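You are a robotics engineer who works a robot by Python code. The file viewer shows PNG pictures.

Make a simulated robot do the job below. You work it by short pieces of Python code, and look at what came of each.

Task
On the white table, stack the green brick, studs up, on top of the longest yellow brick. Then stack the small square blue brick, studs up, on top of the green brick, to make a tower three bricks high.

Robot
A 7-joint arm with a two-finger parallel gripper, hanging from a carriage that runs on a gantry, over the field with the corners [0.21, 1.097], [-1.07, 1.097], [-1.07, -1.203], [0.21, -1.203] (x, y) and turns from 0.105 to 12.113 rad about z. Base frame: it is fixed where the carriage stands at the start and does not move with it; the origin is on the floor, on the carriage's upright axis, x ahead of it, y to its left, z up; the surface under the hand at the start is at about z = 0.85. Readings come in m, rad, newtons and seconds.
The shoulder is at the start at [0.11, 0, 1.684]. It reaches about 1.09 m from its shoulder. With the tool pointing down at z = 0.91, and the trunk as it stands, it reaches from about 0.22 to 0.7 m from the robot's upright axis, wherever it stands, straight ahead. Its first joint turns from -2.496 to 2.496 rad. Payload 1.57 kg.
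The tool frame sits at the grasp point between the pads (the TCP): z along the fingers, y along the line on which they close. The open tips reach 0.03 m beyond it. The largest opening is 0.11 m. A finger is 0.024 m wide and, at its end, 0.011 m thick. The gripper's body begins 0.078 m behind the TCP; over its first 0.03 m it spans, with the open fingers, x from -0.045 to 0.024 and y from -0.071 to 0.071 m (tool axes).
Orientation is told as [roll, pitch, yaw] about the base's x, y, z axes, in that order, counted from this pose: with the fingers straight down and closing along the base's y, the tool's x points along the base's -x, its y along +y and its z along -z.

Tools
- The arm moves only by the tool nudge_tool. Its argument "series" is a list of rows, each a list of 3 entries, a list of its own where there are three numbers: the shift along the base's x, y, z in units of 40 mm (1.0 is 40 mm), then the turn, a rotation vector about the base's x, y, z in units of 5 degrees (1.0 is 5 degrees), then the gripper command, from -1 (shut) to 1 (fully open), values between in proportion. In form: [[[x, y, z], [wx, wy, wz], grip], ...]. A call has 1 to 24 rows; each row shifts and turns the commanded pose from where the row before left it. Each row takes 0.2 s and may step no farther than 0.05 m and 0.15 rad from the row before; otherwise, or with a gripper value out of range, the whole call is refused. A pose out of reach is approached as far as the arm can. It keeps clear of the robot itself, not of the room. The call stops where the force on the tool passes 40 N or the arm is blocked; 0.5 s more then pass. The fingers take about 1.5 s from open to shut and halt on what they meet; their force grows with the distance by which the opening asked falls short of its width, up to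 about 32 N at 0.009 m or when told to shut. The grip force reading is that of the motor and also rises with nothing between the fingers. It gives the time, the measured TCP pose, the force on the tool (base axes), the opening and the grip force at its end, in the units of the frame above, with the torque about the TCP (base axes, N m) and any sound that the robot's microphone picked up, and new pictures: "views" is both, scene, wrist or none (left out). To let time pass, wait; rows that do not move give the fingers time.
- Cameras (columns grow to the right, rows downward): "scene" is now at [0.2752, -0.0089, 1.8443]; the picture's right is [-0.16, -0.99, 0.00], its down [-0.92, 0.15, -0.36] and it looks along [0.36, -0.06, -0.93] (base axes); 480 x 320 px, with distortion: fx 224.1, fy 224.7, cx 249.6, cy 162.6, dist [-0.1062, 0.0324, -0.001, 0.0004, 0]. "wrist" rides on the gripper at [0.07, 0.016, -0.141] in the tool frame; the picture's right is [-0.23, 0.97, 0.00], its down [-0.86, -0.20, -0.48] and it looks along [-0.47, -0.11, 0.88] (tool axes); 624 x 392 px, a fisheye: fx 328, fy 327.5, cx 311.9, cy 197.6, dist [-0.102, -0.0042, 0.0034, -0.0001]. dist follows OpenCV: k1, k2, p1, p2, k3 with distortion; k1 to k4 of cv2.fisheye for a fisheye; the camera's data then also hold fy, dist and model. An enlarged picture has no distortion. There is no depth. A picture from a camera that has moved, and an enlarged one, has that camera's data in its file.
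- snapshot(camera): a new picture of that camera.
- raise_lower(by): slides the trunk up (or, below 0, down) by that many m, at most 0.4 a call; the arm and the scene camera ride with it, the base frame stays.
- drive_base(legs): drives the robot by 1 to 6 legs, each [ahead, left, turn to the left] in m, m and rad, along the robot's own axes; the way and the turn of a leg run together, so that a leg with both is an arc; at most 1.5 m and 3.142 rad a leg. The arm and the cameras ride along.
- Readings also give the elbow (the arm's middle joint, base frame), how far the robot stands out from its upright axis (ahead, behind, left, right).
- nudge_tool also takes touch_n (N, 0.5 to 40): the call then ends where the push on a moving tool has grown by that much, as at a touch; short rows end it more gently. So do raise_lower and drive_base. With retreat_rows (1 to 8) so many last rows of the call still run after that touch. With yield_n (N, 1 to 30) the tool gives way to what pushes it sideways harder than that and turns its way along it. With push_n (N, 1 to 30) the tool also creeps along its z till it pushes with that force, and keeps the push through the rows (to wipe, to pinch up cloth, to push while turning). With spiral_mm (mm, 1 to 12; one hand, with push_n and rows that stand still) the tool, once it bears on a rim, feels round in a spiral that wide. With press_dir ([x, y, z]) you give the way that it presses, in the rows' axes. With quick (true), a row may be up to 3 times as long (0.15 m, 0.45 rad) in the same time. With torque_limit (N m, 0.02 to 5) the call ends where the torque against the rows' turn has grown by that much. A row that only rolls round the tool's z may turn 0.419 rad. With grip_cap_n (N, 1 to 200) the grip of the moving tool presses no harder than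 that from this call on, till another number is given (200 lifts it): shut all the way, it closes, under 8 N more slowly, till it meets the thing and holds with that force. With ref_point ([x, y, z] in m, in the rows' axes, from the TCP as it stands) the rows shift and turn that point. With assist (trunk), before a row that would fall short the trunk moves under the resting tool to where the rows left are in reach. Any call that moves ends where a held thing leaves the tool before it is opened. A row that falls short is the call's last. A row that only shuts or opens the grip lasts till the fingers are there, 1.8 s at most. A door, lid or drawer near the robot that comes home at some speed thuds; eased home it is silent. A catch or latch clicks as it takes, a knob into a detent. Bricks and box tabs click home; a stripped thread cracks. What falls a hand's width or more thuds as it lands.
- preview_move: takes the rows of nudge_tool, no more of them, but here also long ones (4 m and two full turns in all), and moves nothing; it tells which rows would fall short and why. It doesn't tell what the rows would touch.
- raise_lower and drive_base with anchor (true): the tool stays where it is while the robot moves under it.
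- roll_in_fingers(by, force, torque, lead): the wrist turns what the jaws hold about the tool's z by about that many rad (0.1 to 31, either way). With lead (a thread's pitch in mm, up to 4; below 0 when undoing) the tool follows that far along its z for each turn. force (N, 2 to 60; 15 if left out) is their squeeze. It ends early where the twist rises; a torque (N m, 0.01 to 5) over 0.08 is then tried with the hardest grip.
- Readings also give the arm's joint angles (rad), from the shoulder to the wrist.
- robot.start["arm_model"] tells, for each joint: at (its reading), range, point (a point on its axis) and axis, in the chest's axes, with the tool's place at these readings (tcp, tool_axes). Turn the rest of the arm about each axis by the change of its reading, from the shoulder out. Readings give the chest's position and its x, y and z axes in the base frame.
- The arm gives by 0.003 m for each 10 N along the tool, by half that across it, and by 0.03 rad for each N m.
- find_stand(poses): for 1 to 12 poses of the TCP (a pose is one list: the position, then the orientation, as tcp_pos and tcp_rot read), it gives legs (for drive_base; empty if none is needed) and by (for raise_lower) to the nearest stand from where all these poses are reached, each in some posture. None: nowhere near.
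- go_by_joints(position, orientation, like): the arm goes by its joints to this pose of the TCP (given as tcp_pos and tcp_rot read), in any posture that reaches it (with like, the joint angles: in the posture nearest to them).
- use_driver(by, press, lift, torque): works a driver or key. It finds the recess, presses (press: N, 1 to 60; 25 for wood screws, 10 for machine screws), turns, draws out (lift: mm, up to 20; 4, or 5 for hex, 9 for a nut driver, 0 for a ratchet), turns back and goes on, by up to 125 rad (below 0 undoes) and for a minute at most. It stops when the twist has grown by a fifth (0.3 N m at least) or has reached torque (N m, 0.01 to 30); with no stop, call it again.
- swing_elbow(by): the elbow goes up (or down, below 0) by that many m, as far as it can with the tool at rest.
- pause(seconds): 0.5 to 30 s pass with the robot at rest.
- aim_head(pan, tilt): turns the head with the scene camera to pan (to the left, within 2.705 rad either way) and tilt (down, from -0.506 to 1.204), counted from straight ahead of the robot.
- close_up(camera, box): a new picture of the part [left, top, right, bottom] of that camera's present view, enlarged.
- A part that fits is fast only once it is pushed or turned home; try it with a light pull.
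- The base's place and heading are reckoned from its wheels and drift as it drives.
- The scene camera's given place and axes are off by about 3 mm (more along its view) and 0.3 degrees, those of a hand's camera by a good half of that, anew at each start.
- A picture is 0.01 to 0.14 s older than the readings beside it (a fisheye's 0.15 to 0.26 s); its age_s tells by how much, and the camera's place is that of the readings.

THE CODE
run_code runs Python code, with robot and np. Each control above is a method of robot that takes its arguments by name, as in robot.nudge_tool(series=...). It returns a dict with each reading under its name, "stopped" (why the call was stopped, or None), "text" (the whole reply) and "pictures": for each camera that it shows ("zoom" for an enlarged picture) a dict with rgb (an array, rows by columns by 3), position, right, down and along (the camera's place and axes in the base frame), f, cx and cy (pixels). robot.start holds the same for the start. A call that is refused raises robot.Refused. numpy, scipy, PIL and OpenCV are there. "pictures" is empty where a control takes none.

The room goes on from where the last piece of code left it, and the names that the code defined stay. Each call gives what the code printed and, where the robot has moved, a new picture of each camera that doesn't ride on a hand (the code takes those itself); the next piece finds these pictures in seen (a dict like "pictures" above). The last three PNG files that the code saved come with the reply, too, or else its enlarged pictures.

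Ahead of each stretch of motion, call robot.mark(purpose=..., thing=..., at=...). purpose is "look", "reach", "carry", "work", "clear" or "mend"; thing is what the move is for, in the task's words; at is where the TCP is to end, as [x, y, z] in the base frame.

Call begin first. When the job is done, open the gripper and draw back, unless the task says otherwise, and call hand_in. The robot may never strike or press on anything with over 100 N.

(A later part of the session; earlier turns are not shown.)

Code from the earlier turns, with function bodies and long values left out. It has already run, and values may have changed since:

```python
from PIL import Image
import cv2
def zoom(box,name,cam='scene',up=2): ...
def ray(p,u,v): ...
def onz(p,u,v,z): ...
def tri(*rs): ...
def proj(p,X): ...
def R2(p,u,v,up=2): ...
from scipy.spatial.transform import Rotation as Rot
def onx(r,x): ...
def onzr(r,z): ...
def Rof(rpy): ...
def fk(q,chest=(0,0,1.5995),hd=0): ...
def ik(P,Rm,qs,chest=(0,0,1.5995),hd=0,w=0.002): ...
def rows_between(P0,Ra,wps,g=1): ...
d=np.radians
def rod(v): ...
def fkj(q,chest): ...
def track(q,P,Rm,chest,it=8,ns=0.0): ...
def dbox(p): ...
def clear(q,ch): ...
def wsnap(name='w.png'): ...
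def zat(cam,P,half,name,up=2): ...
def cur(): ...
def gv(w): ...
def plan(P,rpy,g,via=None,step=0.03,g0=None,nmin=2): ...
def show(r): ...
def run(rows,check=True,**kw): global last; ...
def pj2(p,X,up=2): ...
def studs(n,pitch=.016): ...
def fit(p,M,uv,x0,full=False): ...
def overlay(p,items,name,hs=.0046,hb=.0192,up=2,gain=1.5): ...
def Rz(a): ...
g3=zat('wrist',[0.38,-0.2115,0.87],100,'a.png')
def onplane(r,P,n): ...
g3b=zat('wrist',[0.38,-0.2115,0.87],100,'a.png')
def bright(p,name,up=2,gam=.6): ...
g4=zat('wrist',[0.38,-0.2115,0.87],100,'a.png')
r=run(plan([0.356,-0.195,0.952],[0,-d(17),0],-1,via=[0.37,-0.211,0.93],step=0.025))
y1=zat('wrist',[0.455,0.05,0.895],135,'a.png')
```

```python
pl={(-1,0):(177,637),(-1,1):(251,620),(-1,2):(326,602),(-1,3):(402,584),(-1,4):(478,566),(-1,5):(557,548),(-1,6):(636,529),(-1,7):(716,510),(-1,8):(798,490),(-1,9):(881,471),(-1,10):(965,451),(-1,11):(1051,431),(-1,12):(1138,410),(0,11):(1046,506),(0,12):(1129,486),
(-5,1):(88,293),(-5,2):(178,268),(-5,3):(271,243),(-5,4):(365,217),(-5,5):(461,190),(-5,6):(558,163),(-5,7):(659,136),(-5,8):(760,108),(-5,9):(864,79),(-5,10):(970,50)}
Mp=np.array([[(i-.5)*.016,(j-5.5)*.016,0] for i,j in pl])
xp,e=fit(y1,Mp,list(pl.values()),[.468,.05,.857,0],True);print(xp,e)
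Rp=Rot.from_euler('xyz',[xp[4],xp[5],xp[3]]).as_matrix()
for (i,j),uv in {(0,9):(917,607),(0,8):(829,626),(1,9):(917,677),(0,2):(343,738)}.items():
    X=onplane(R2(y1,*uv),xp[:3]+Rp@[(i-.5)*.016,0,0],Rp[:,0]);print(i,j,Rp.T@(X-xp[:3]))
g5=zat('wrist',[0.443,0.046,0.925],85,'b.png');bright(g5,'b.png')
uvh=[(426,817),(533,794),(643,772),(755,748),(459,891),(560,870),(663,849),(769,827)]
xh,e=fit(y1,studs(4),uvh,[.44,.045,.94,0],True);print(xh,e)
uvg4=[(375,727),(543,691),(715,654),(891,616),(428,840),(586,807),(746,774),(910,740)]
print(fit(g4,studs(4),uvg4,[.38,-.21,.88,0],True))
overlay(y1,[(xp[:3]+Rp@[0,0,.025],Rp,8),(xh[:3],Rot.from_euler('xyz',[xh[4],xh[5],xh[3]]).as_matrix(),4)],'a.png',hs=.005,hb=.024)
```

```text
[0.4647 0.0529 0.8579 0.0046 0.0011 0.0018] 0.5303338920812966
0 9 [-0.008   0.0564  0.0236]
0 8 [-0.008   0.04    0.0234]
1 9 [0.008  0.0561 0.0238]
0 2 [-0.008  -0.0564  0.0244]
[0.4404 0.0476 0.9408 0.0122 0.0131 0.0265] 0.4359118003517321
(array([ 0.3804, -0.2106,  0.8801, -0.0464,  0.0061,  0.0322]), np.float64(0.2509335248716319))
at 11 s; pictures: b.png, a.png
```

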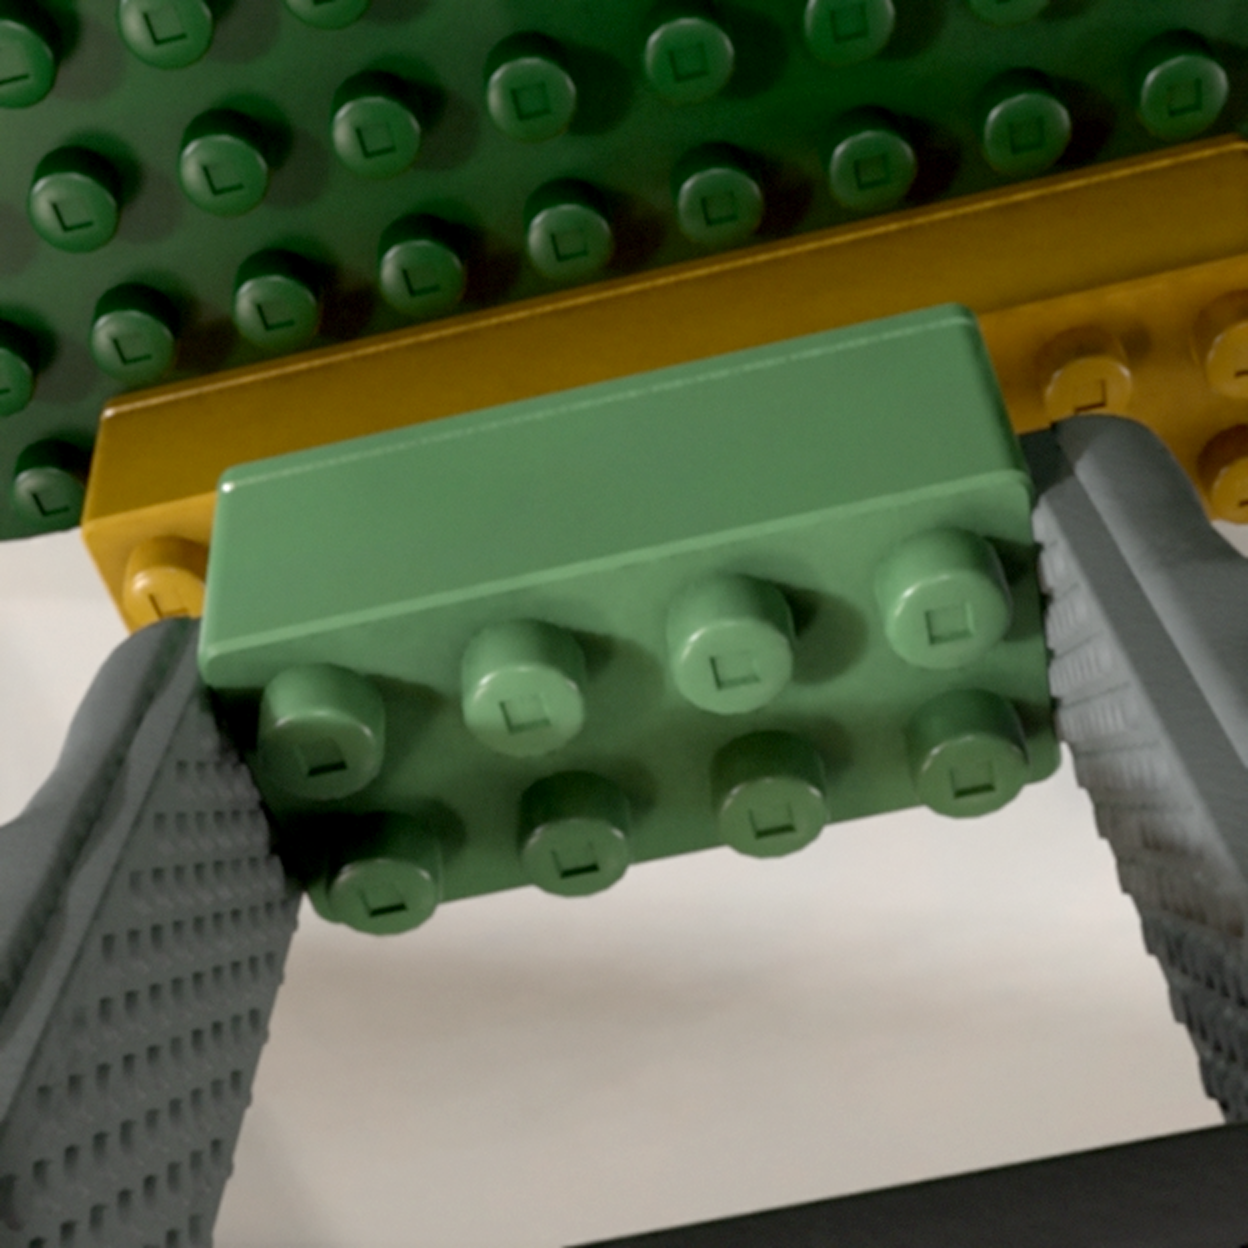

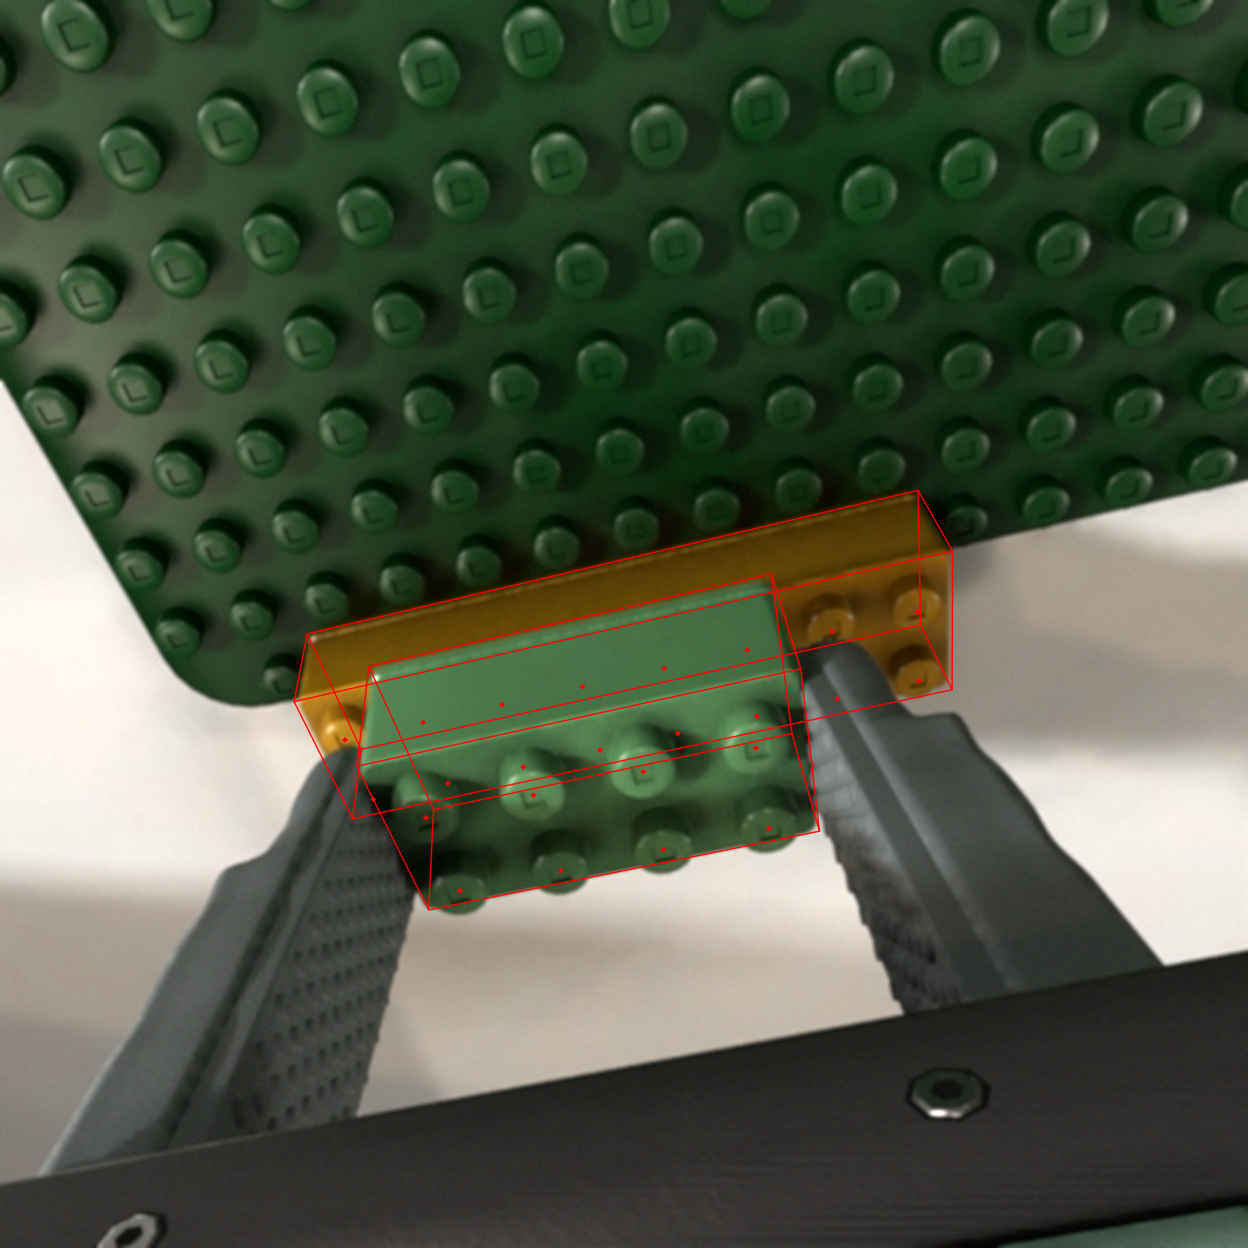

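```python
uvh5=[(321,759),(525,714),(735,669),(949,623),(384,897),(575,857),(771,817),(972,777)]
print(fit(g5,studs(4),uvh5,[.44,.045,.94,0],True),fit(g5,studs(4),uvh5,[.44,.045,.94,0]))
def rel(dp,rv,g,via=None,n=3):
    dp=np.array(dp,float);C=dp/2 if via is None else np.array(via,float)
    s=(1-np.cos(np.pi*np.arange(n+1)/n))/2
    pts=np.array([2*t*(1-t)*C+t*t*dp for t in s])
    return [[((pts[i+1]-pts[i])/.04).tolist(),(np.degrees(rv)*(s[i+1]-s[i])/5).tolist(),g] for i in range(n)]
robot.mark(purpose='carry',thing='green brick',at=[0.461,0.0507,0.917])
run(rel([0.0242,0.0053,-0.026],[0,0,0],-1,via=[.018,.004,-.008],n=4))
y2=zat('wrist',[0.46,0.053,0.885],135,'a.png');bright(y2,'a.png')
print({k:tuple(v) for k,v in zip(pl,pj2(y2,xp[:3]+Mp@Rp.T).round().tolist())})
```

```text
(array([0.4402, 0.0476, 0.9417, 0.0056, 0.0016, 0.0255]), np.float64(0.5223345514326962)) (array([0.4405, 0.0476, 0.9415, 0.0048]), np.float64(1.3303778976508593))
clock: 11.8
tcp_pos: [0.4581, 0.0514, 0.926]
tcp_rot: [0.0, -0.295, 0.006]
force: [-0.3, -0.3, 0.0]
ft_torque: [-0.01, 0.0, -0.02]
grip_width: 0.0628
grip_force: 31.8
joint angles: [-1.25, -0.113, 0.532, -0.161, -0.714, 0.428, 1.972]
joints allow a turn about the tool's z of: [1.047, -5.411]
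robot x, y, heading: [-0.0216, 0.4583, -0.001]
{(-1, 0): (120.0, 653.0), (-1, 1): (203.0, 633.0), (-1, 2): (289.0, 612.0), (-1, 3): (375.0, 591.0), (-1, 4): (463.0, 570.0), (-1, 5): (553.0, 548.0), (-1, 6): (645.0, 526.0), (-1, 7): (738.0, 503.0), (-1, 8): (833.0, 480.0), (-1, 9): (929.0, 457.0), (-1, 10): (1027.0, 433.0), (-1, 11): (1128.0, 409.0), (-1, 12): (1230.0, 384.0), (0, 11): (1120.0, 502.0), (0, 12): (1216.0, 479.0), (-5, 1): (-25.0, 234.0), (-5, 2): (82.0, 203.0), (-5, 3): (192.0, 171.0), (-5, 4): (304.0, 138.0), (-5, 5): (419.0, 105.0), (-5, 6): (537.0, 71.0), (-5, 7): (658.0, 36.0), (-5, 8): (781.0, 0.0), (-5, 9): (908.0, -36.0), (-5, 10): (1037.0, -74.0)}
at 12 s; pictures: scene, a.png
```

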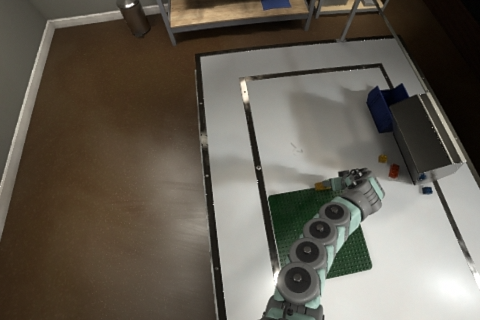

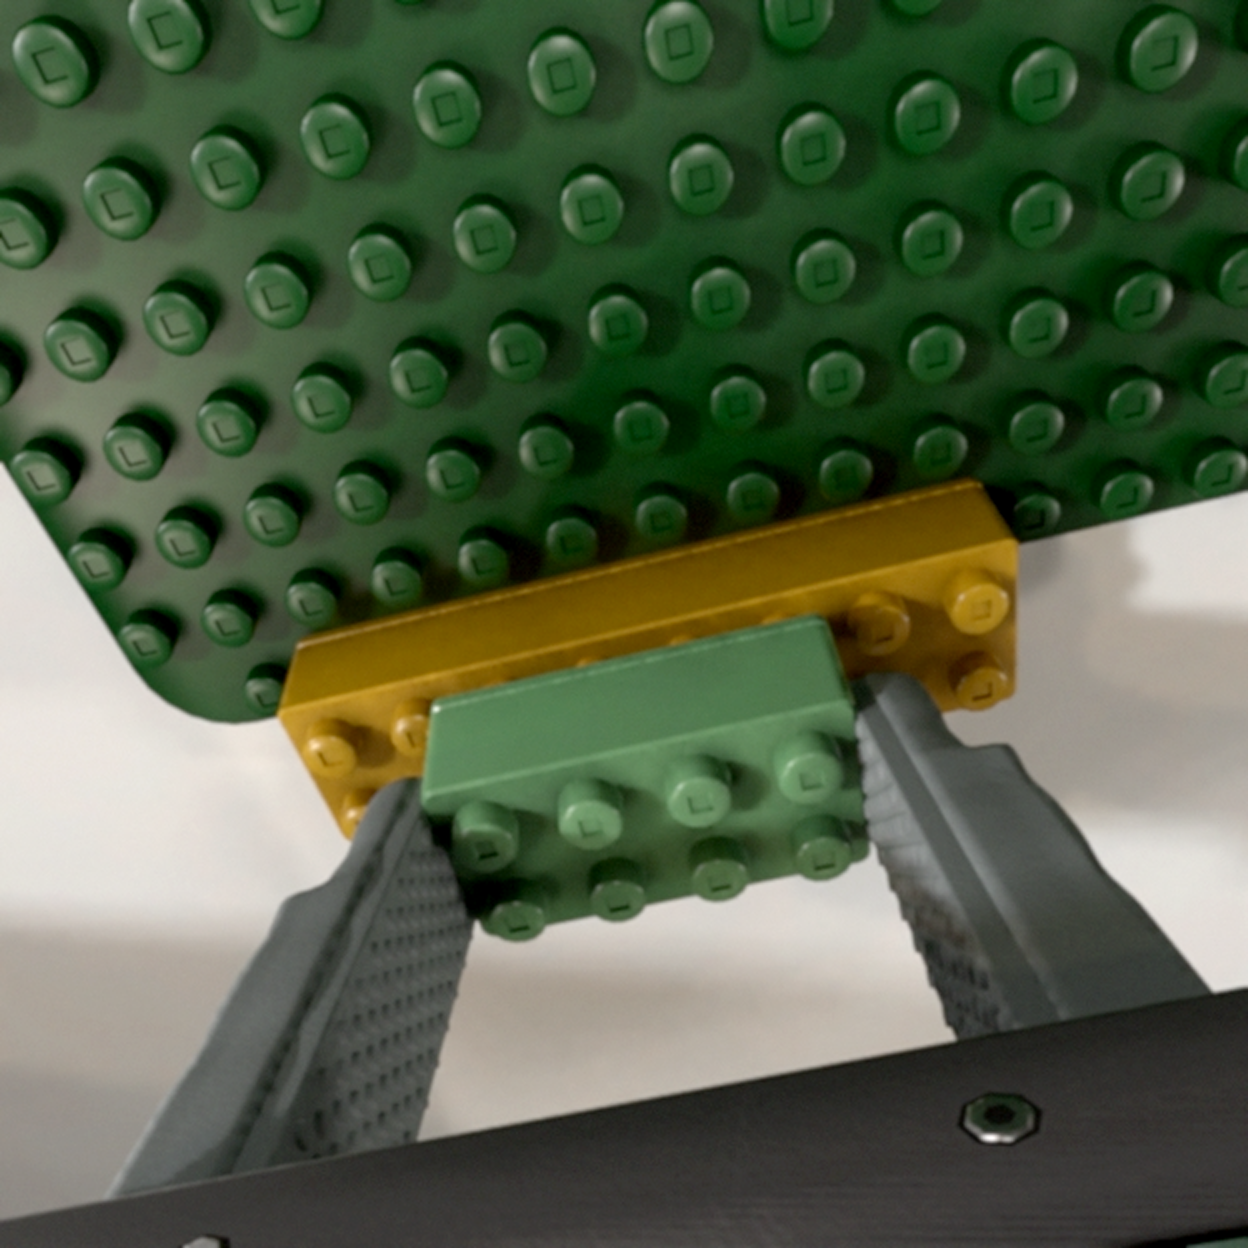

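```python
def platefit(p,pl,ye={},gr={},x0=[.465,.05,.857,0]):
    M=[[(i-.5)*.016,(j-5.5)*.016,h] for dd,h in((pl,0),(ye,.024),(gr,.048)) for i,j in dd]
    uv=list(pl.values())+list(ye.values())+list(gr.values())
    x,e=fit(p,np.array(M),uv,x0,True);return x,Rot.from_euler('xyz',[x[4],x[5],x[3]]).as_matrix(),e
pl2={(-1,0):(146,643),(-1,1):(228,624),(-1,2):(312,604),(-1,3):(396,583),(-1,4):(483,562),(-1,5):(572,541),(-1,6):(661,519),(-1,7):(752,497),(-1,8):(846,474),(-1,9):(940,451),(-1,10):(1037,428),(-1,11):(1135,404),(0,11):(1127,494),(0,12):(1221,472),
(-5,2):(118,204),(-5,3):(225,173),(-5,4):(335,140),(-5,5):(447,108),(-5,6):(562,75),(-5,7):(679,41),(-4,7):(701,179),(-4,8):(813,148),(-4,9):(928,117),(-4,10):(1044,85),(-4,11):(1164,52)}
ye2={(0,2):(329,753),(0,8):(880,628),(0,9):(980,607),(1,9):(982,688)}
xp2,Rp2,e=platefit(y2,pl2,ye2);print(xp2,e)
print(fit(y2,np.array([[(i-.5)*.016,(j-5.5)*.016,.024] for i,j in ye2]),list(ye2.values()),[.465,.05,.857,0]))
def camR(p): return np.array([p['right'],p['down'],p['along']]).T
def xfer(X,pa,pb): return pb['position']+camR(pb)@np.linalg.solve(camR(pa),X-pa['position'])
xh5,_=fit(g5,studs(4),uvh5,[.44,.045,.94,0])
H=xfer(xh5[:3],g5,y2);print(H,Rp2.T@(H-xp2[:3]))
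uvh2=[(485,846),(589,823),(699,801),(809,777),(517,920),(618,899),(719,878),(823,856)]
x_,e=fit(y2,studs(4),uvh2,[.46,.05,.92,0]);print(x_,e,Rp2.T@(x_[:3]-xp2[:3]))
y3=zat('wrist',[0.458,0.053,0.893],100,'a.png');bright(y3,'a.png')
overlay(y3,[(xp2[:3]+Rp2@[0,0,.024],Rp2,8),(H,Rz(x_[3]),4)],'b.png',hs=.0047,hb=.024)
```

```text
[0.4665 0.0558 0.8532 0.0052 0.0016 0.0017] 0.7409492842123351
(array([0.4659, 0.0557, 0.8537, 0.0023]), np.float64(0.8571150199503544))
[0.4634 0.054  0.9147] [-0.0032 -0.0017  0.0615]
[0.4634 0.0539 0.914  0.0076] 0.7931673696195815 [-0.0032 -0.0018  0.0608]
at 12 s; pictures: a.png, b.png
```

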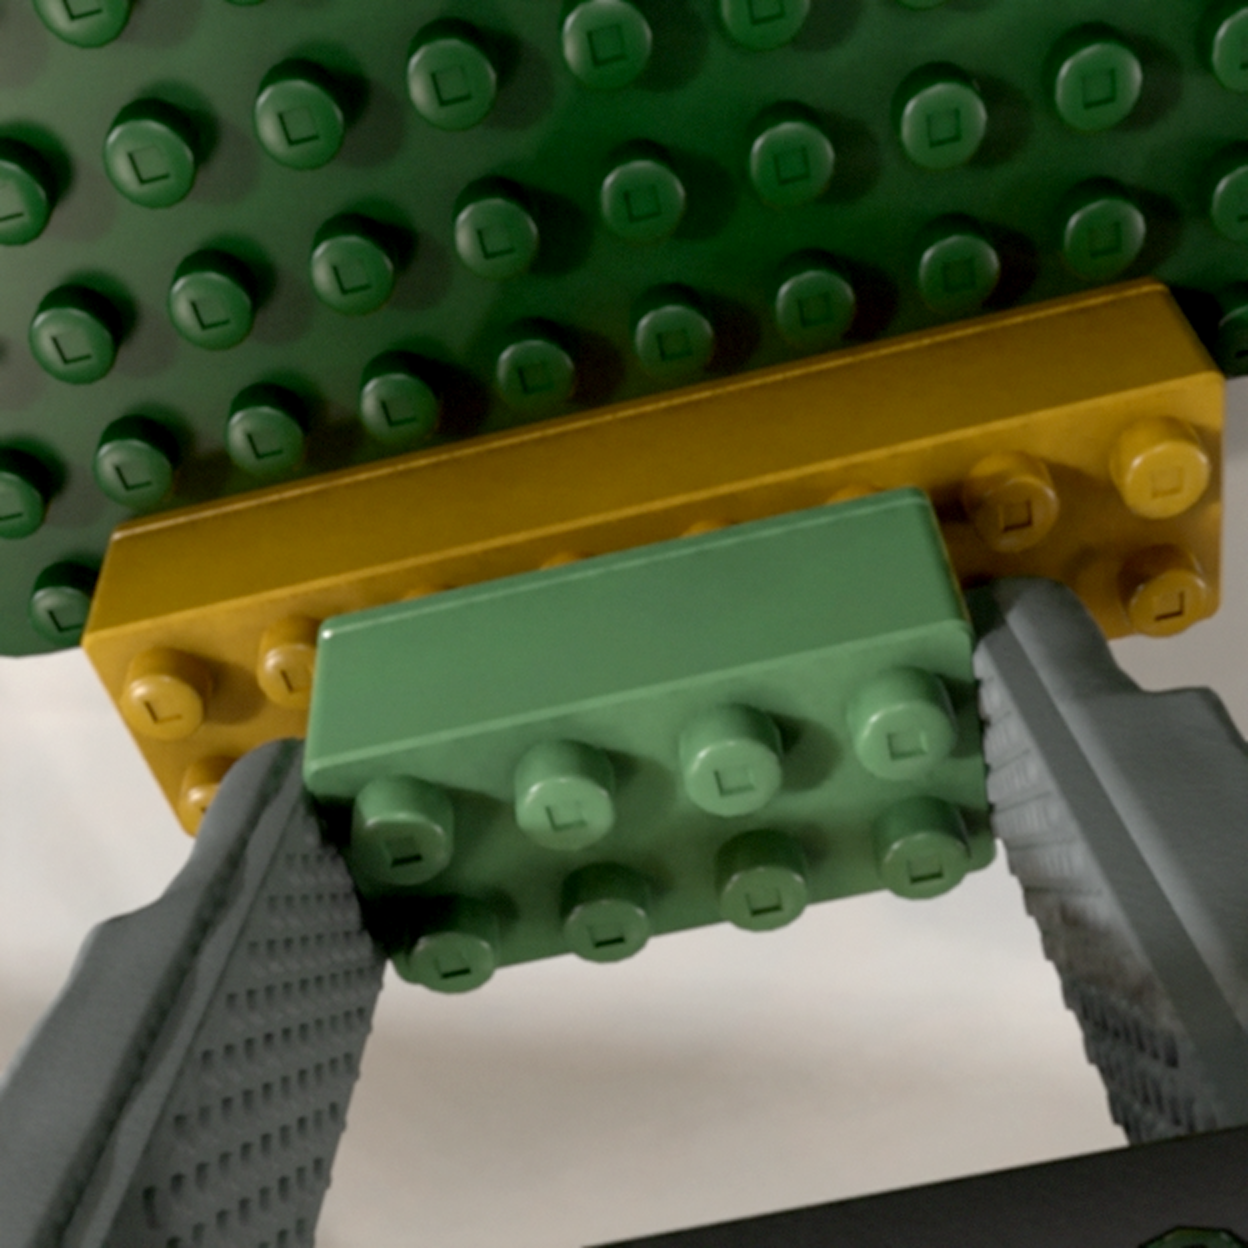

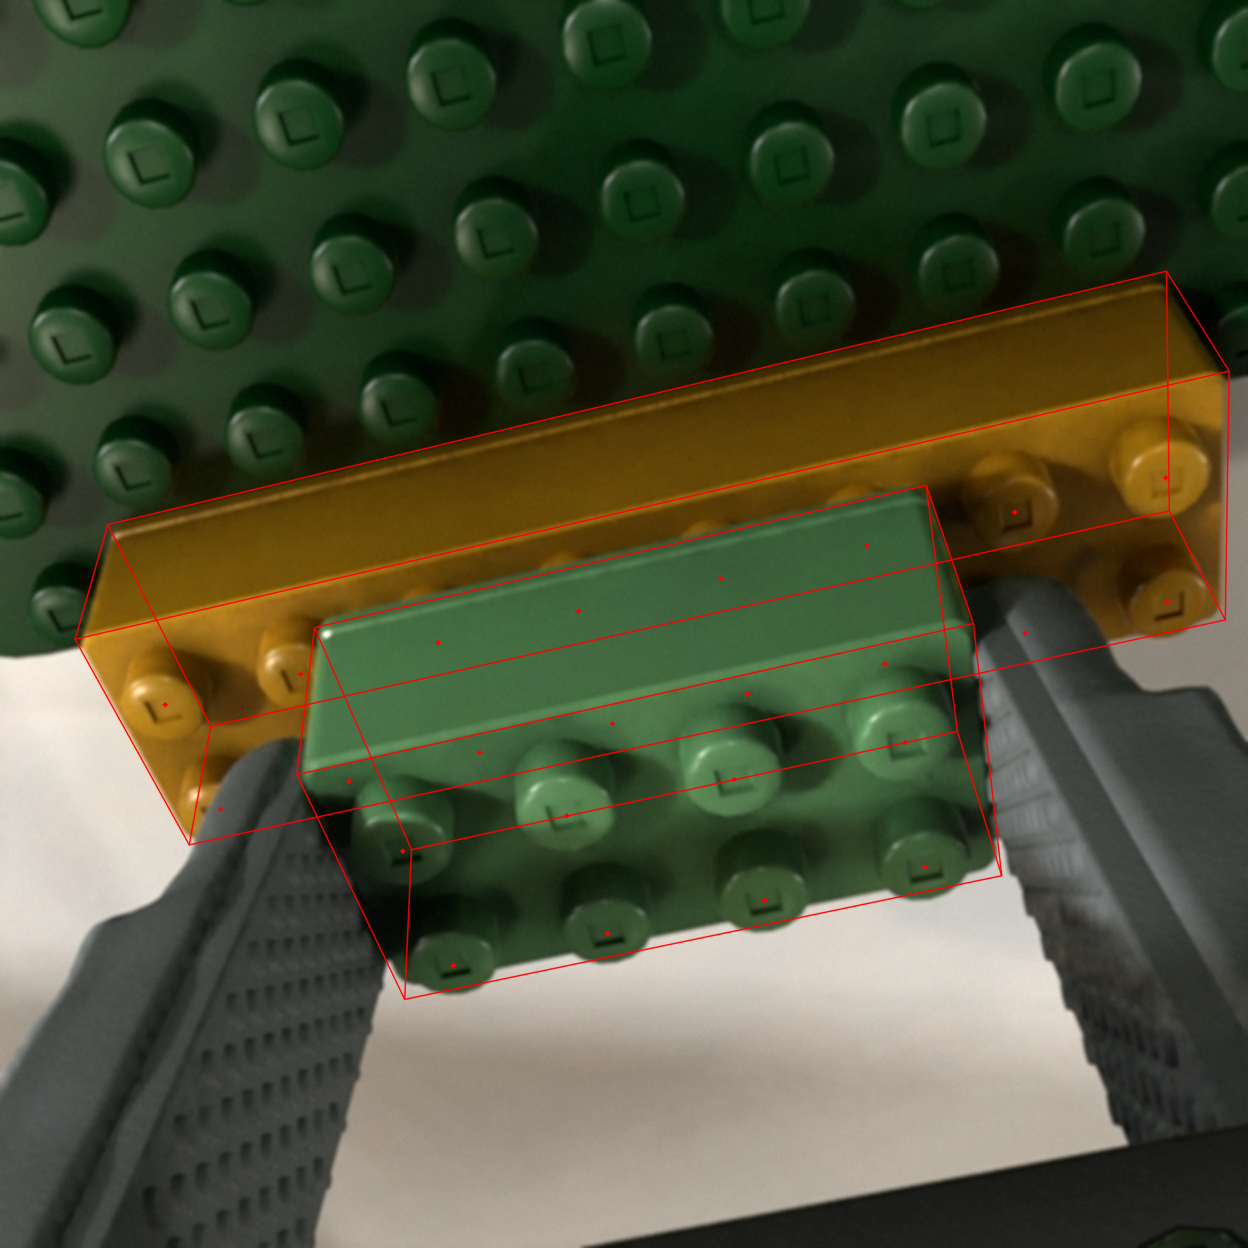

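```python
last=robot.pause(seconds=0.6);show(last)
y4=zat('wrist',[0.46,0.053,0.885],135,'a.png');bright(y4,'a.png')
def gray(p): 
    g=np.log(p['rgb'].astype(np.float32).mean(2)+8);return g-cv2.GaussianBlur(g,(0,0),6)
def match(pa,uva,Xa,pb,Xb,rad=.0042,srch=.005):
    # match stud tops between two pictures in rectified patches
    ga,gb=gray(pa),gray(pb);out=[];sc=[];res=.00015
    for uv,A,B in zip(uva,Xa,Xb):
        A=onzr(R2(pa,*uv),A[2])
        def patch(p,g,C,r):
            n=int(r/res);xx,yy=np.meshgrid(np.arange(-n,n+1)*res,np.arange(-n,n+1)*res)
            U=proj(p,C+np.c_[xx.ravel(),yy.ravel(),0*xx.ravel()]).astype(np.float32)
            return cv2.remap(g,U[:,0].reshape(xx.shape),U[:,1].reshape(xx.shape),cv2.INTER_CUBIC)
        T=patch(pa,ga,A,rad);I=patch(pb,gb,B,rad+srch)
        m=cv2.matchTemplate(I,T,cv2.TM_CCOEFF_NORMED);_,v,_,l=cv2.minMaxLoc(m);c=(m.shape[0]-1)/2
        out.append(pj2(pb,B+[(l[0]-c)*res,(l[1]-c)*res,0])[0]);sc.append(v)
    return np.array(out),np.array(sc)
MR=np.array([[(i-.5)*.016,(j-5.5)*.016,h] for dd,h in((pl2,0),(ye2,.024)) for i,j in dd]);UR=np.array(list(pl2.values())+list(ye2.values()),float)
def autoplate(p,guess):
    x=np.array(guess,float)
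    for sr in(.006,.002):
        Rm=Rot.from_euler('xyz',[x[4],x[5],x[3]]).as_matrix()
        uv,sc=match(y2,UR,xp2[:3]+MR@Rp2.T,p,x[:3]+MR@Rm.T,srch=sr)
        ok=(sc>.6)&(uv.min(1)>30)&(uv.max(1)<1218)
        for it in range(8):
            x,e=fit(p,MR[ok],uv[ok],x[:4],True);Rm=Rot.from_euler('xyz',[x[4],x[5],x[3]]).as_matrix()
            er=np.linalg.norm(pj2(p,x[:3]+MR@Rm.T)-uv,axis=1)*ok
            if er.max()<3:break
            ok[er.argmax()]=False
    return x,Rm,e,ok.sum()
xp4,Rp4,e,n=autoplate(y4,xp);print(xp4,e,n)
H=xfer(xh5[:3],g5,y4);print(H,Rp4.T@(H-xp4[:3]))
```

```text
clock: 12.4
tcp_pos: [0.458, 0.0517, 0.9258]
tcp_rot: [0.002, -0.295, 0.004]
force: [-1.3, 0.5, -0.5]
mean force: [-0.3, 0.07, 0.03]
ft_torque: [-0.01, 0.03, 0.02]
grip_width: 0.0628
grip_force: 31.6
joint angles: [-1.248, -0.113, 0.532, -0.161, -0.714, 0.428, 1.97]
robot x, y, heading: [-0.0216, 0.4583, -0.001]
[0.464  0.0555 0.8562 0.0061 0.001  0.0043] 0.6172133395426951 24
[0.4633 0.0543 0.9145] [-0.0009 -0.0011  0.0582]
at 12 s; pictures: scene, a.png
```

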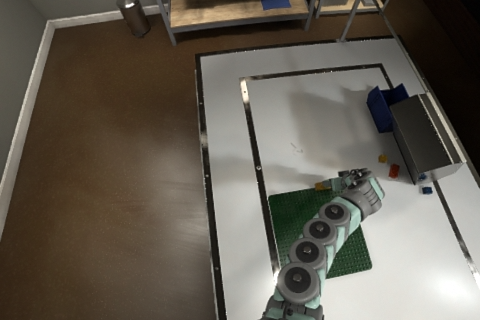

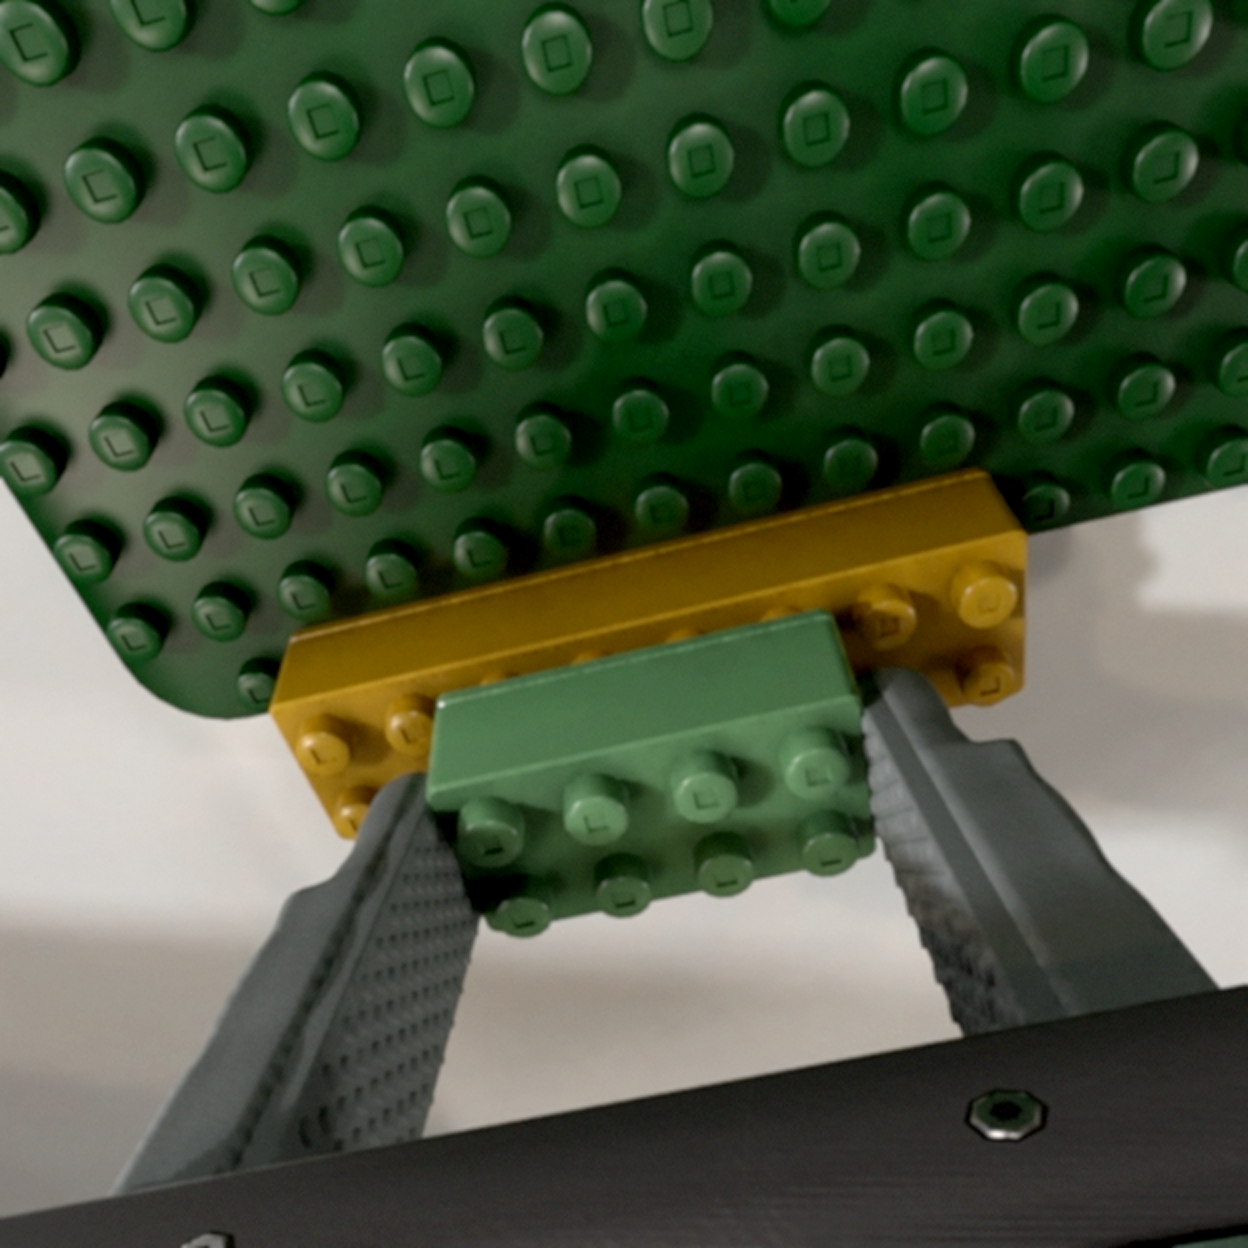

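```python
def mm(x,y,z,g): return [[x/40,y/40,z/40],[0,0,0],g]
run([mm(.8,1.1,-3,-1)]+[mm(0,0,-2,-1)]*4,check=False,touch_n=4)
last=robot.pause(seconds=0.5);show(last)
y5=zat('wrist',[0.46,0.053,0.885],135,'a.png');bright(y5,'a.png')
xp5,Rp5,e,n=autoplate(y5,xp4);print(xp5,e,n)
H=xfer(xh5[:3],g5,y5);print(H,Rp5.T@(H-xp5[:3]))
```

```text
clock: 13.7
tcp_pos: [0.4593, 0.0527, 0.9202]
tcp_rot: [0.002, -0.295, 0.004]
force: [0.5, 0.9, -0.6]
ft_torque: [0.01, 0.01, 0.01]
grip_width: 0.0628
grip_force: 31.5
joint angles: [-1.244, -0.119, 0.525, -0.152, -0.702, 0.419, 1.988]
joints allow a turn about the tool's z of: [1.047, -5.411]
robot x, y, heading: [-0.0216, 0.4583, -0.001]
stopped in row 4: the force on the tool changed by as much as was asked; the commanded pose now lies on the row's line, as far along as the tool got
clock: 14.2
tcp_pos: [0.4588, 0.0521, 0.9217]
tcp_rot: [0.0, -0.295, 0.004]
force: [-0.3, 0.4, 1.3]
mean force: [-0.24, 0.34, 0.31]
ft_torque: [-0.03, -0.01, -0.02]
grip_width: 0.0628
grip_force: 31.4
joint angles: [-1.244, -0.117, 0.527, -0.154, -0.705, 0.419, 1.984]
robot x, y, heading: [-0.0216, 0.4583, -0.001]
[0.4638 0.0539 0.8571 0.0015 0.0019 0.0047] 0.6644578486789146 22
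[0.4644 0.0537 0.9105] [ 0.0004 -0.0001  0.0534]
at 15 s; pictures: scene, a.png
```

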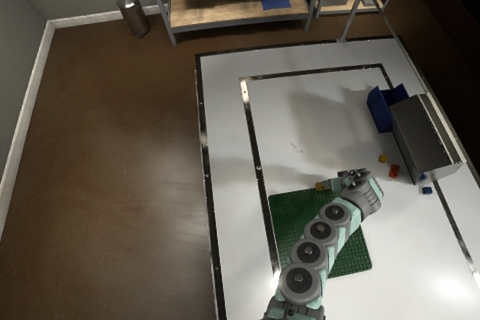

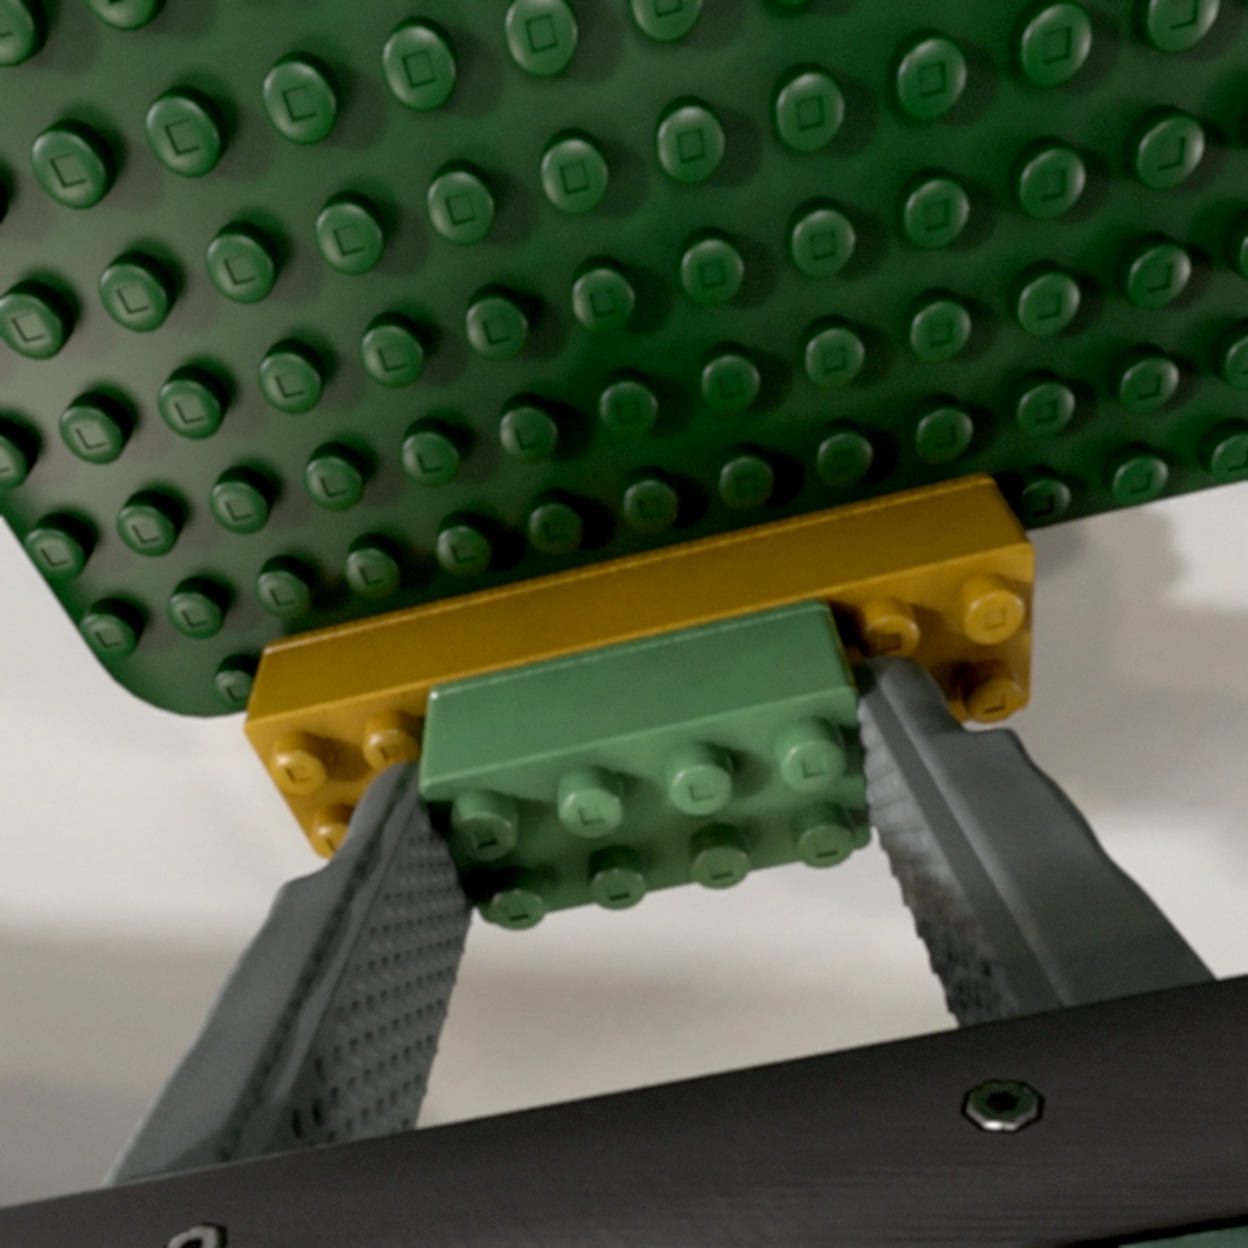

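```python
y6=zat('wrist',[0.458,0.053,0.888],108,'a.png');bright(y6,'a.png')
overlay(y6,[(xp5[:3]+Rp5@[0,0,.024],Rp5,8),(H,Rz(.005),4)],'b.png',hs=.0047,hb=.024)
overlay(y4,[(xp4[:3]+Rp4@[0,0,.024],Rp4,8)],'c.png',hs=.0047,hb=.024)
```

```text
at 15 s; pictures: a.png, b.png, c.png
```

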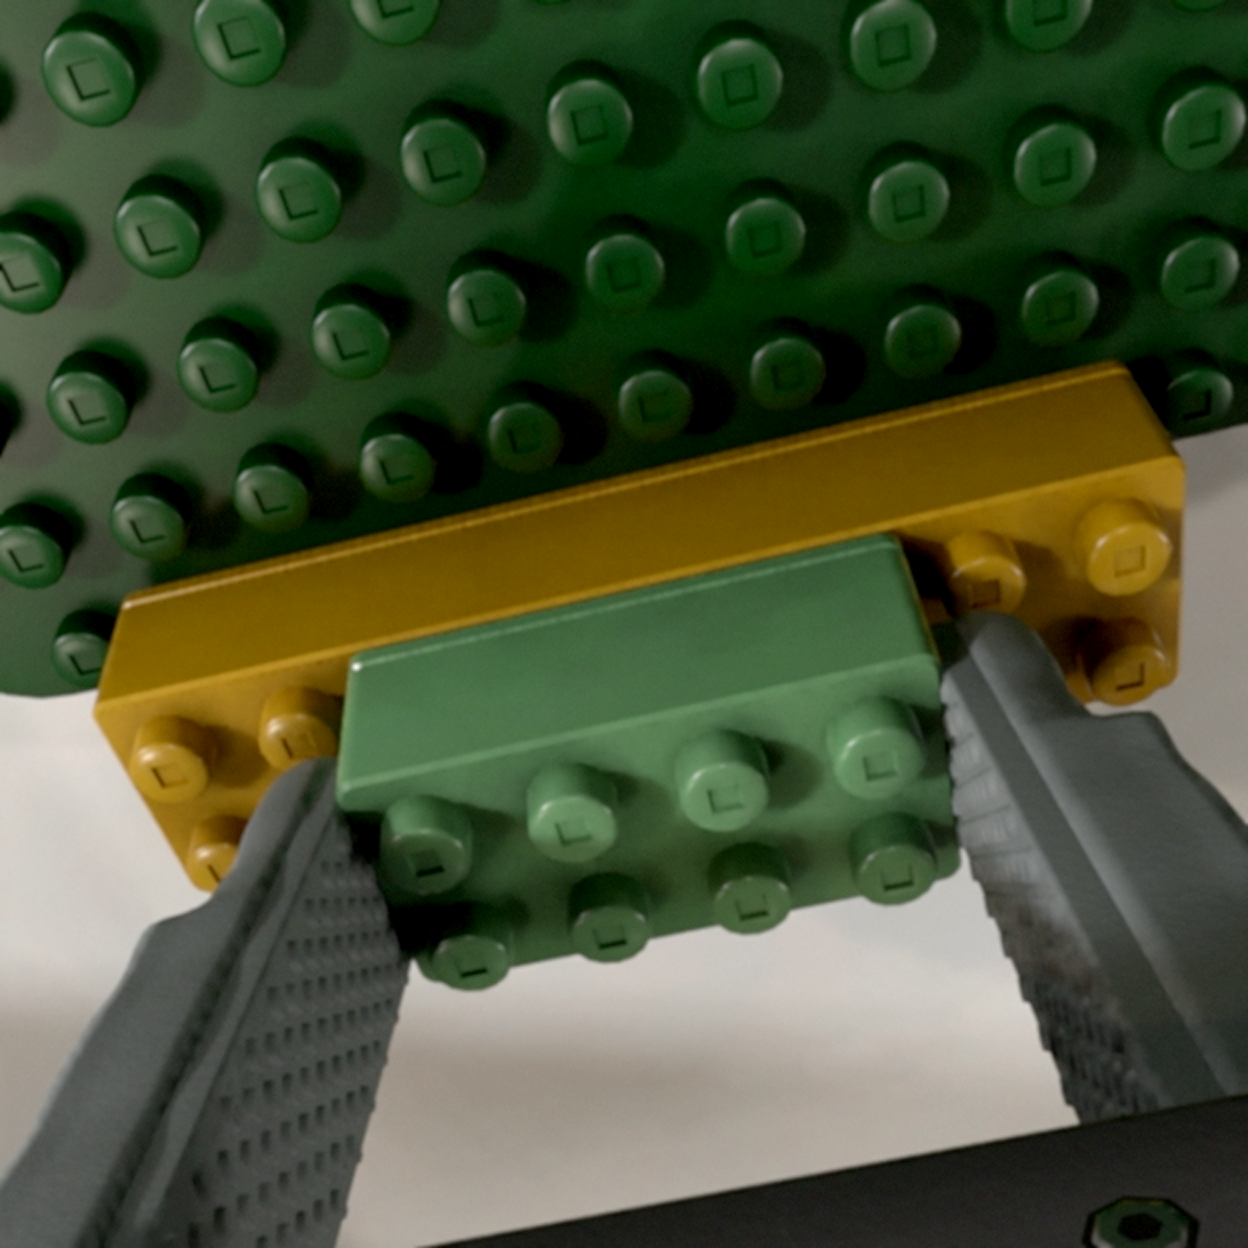

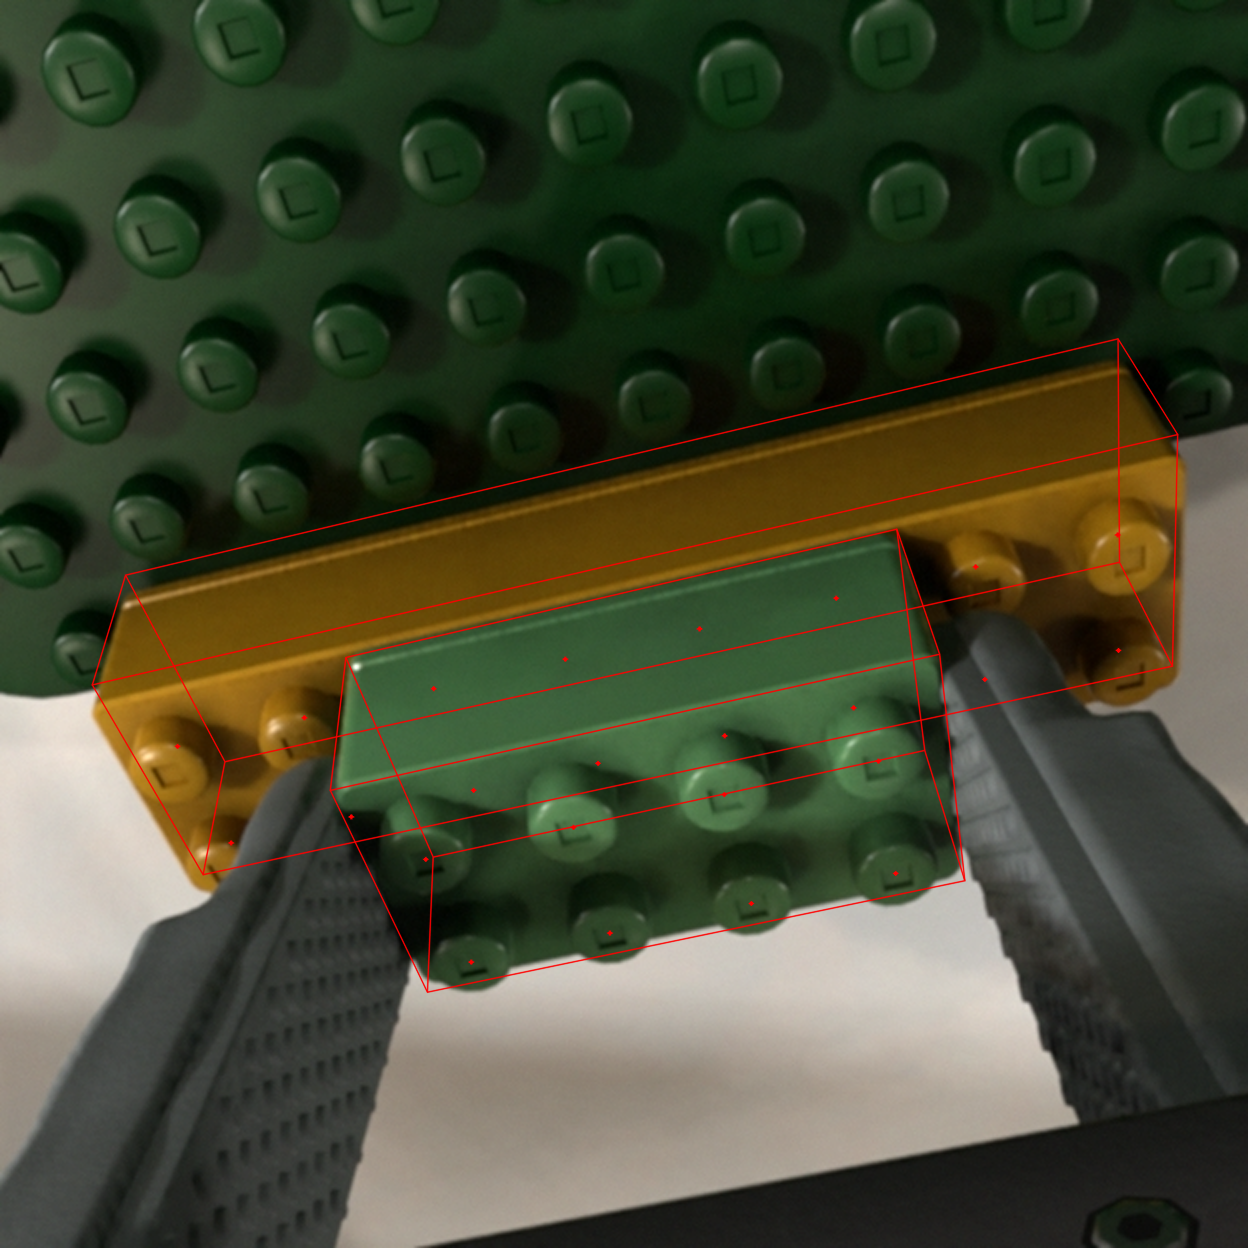

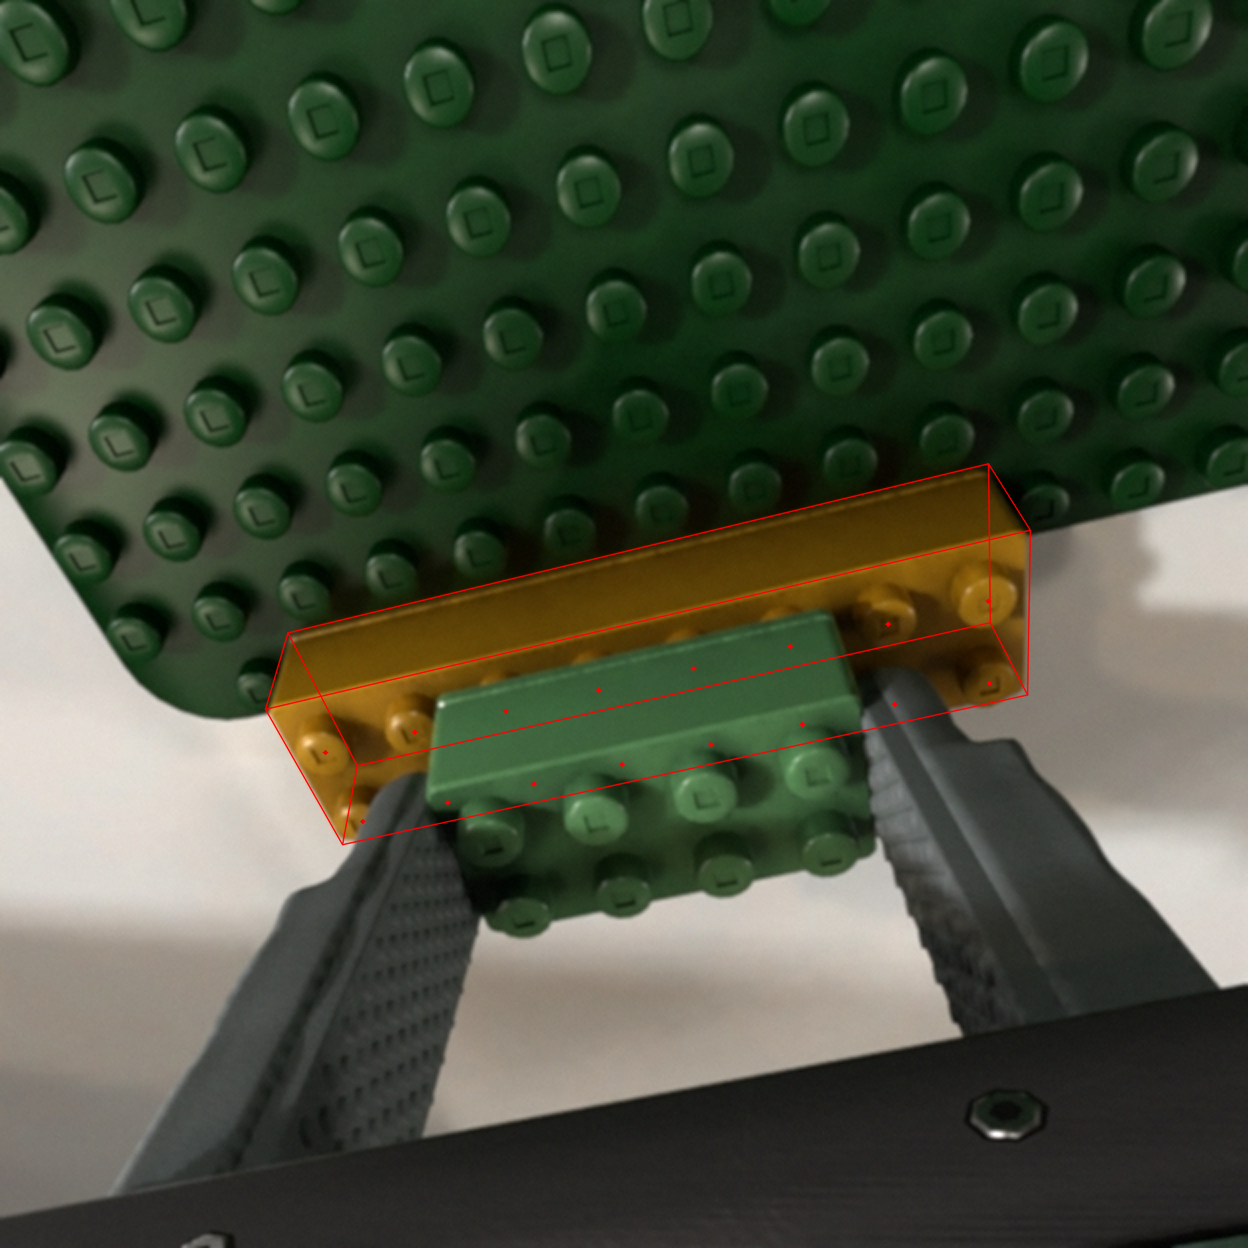

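```python
s5=zat('scene',[0.465,0.09,0.875],20,'a.png')
overlay(s5,[(xp5[:3]+Rp5@[0,0,.024],Rp5,8)],'b.png',hs=.0047,hb=.024)
```

```text
at 15 s; pictures: a.png, b.png
```

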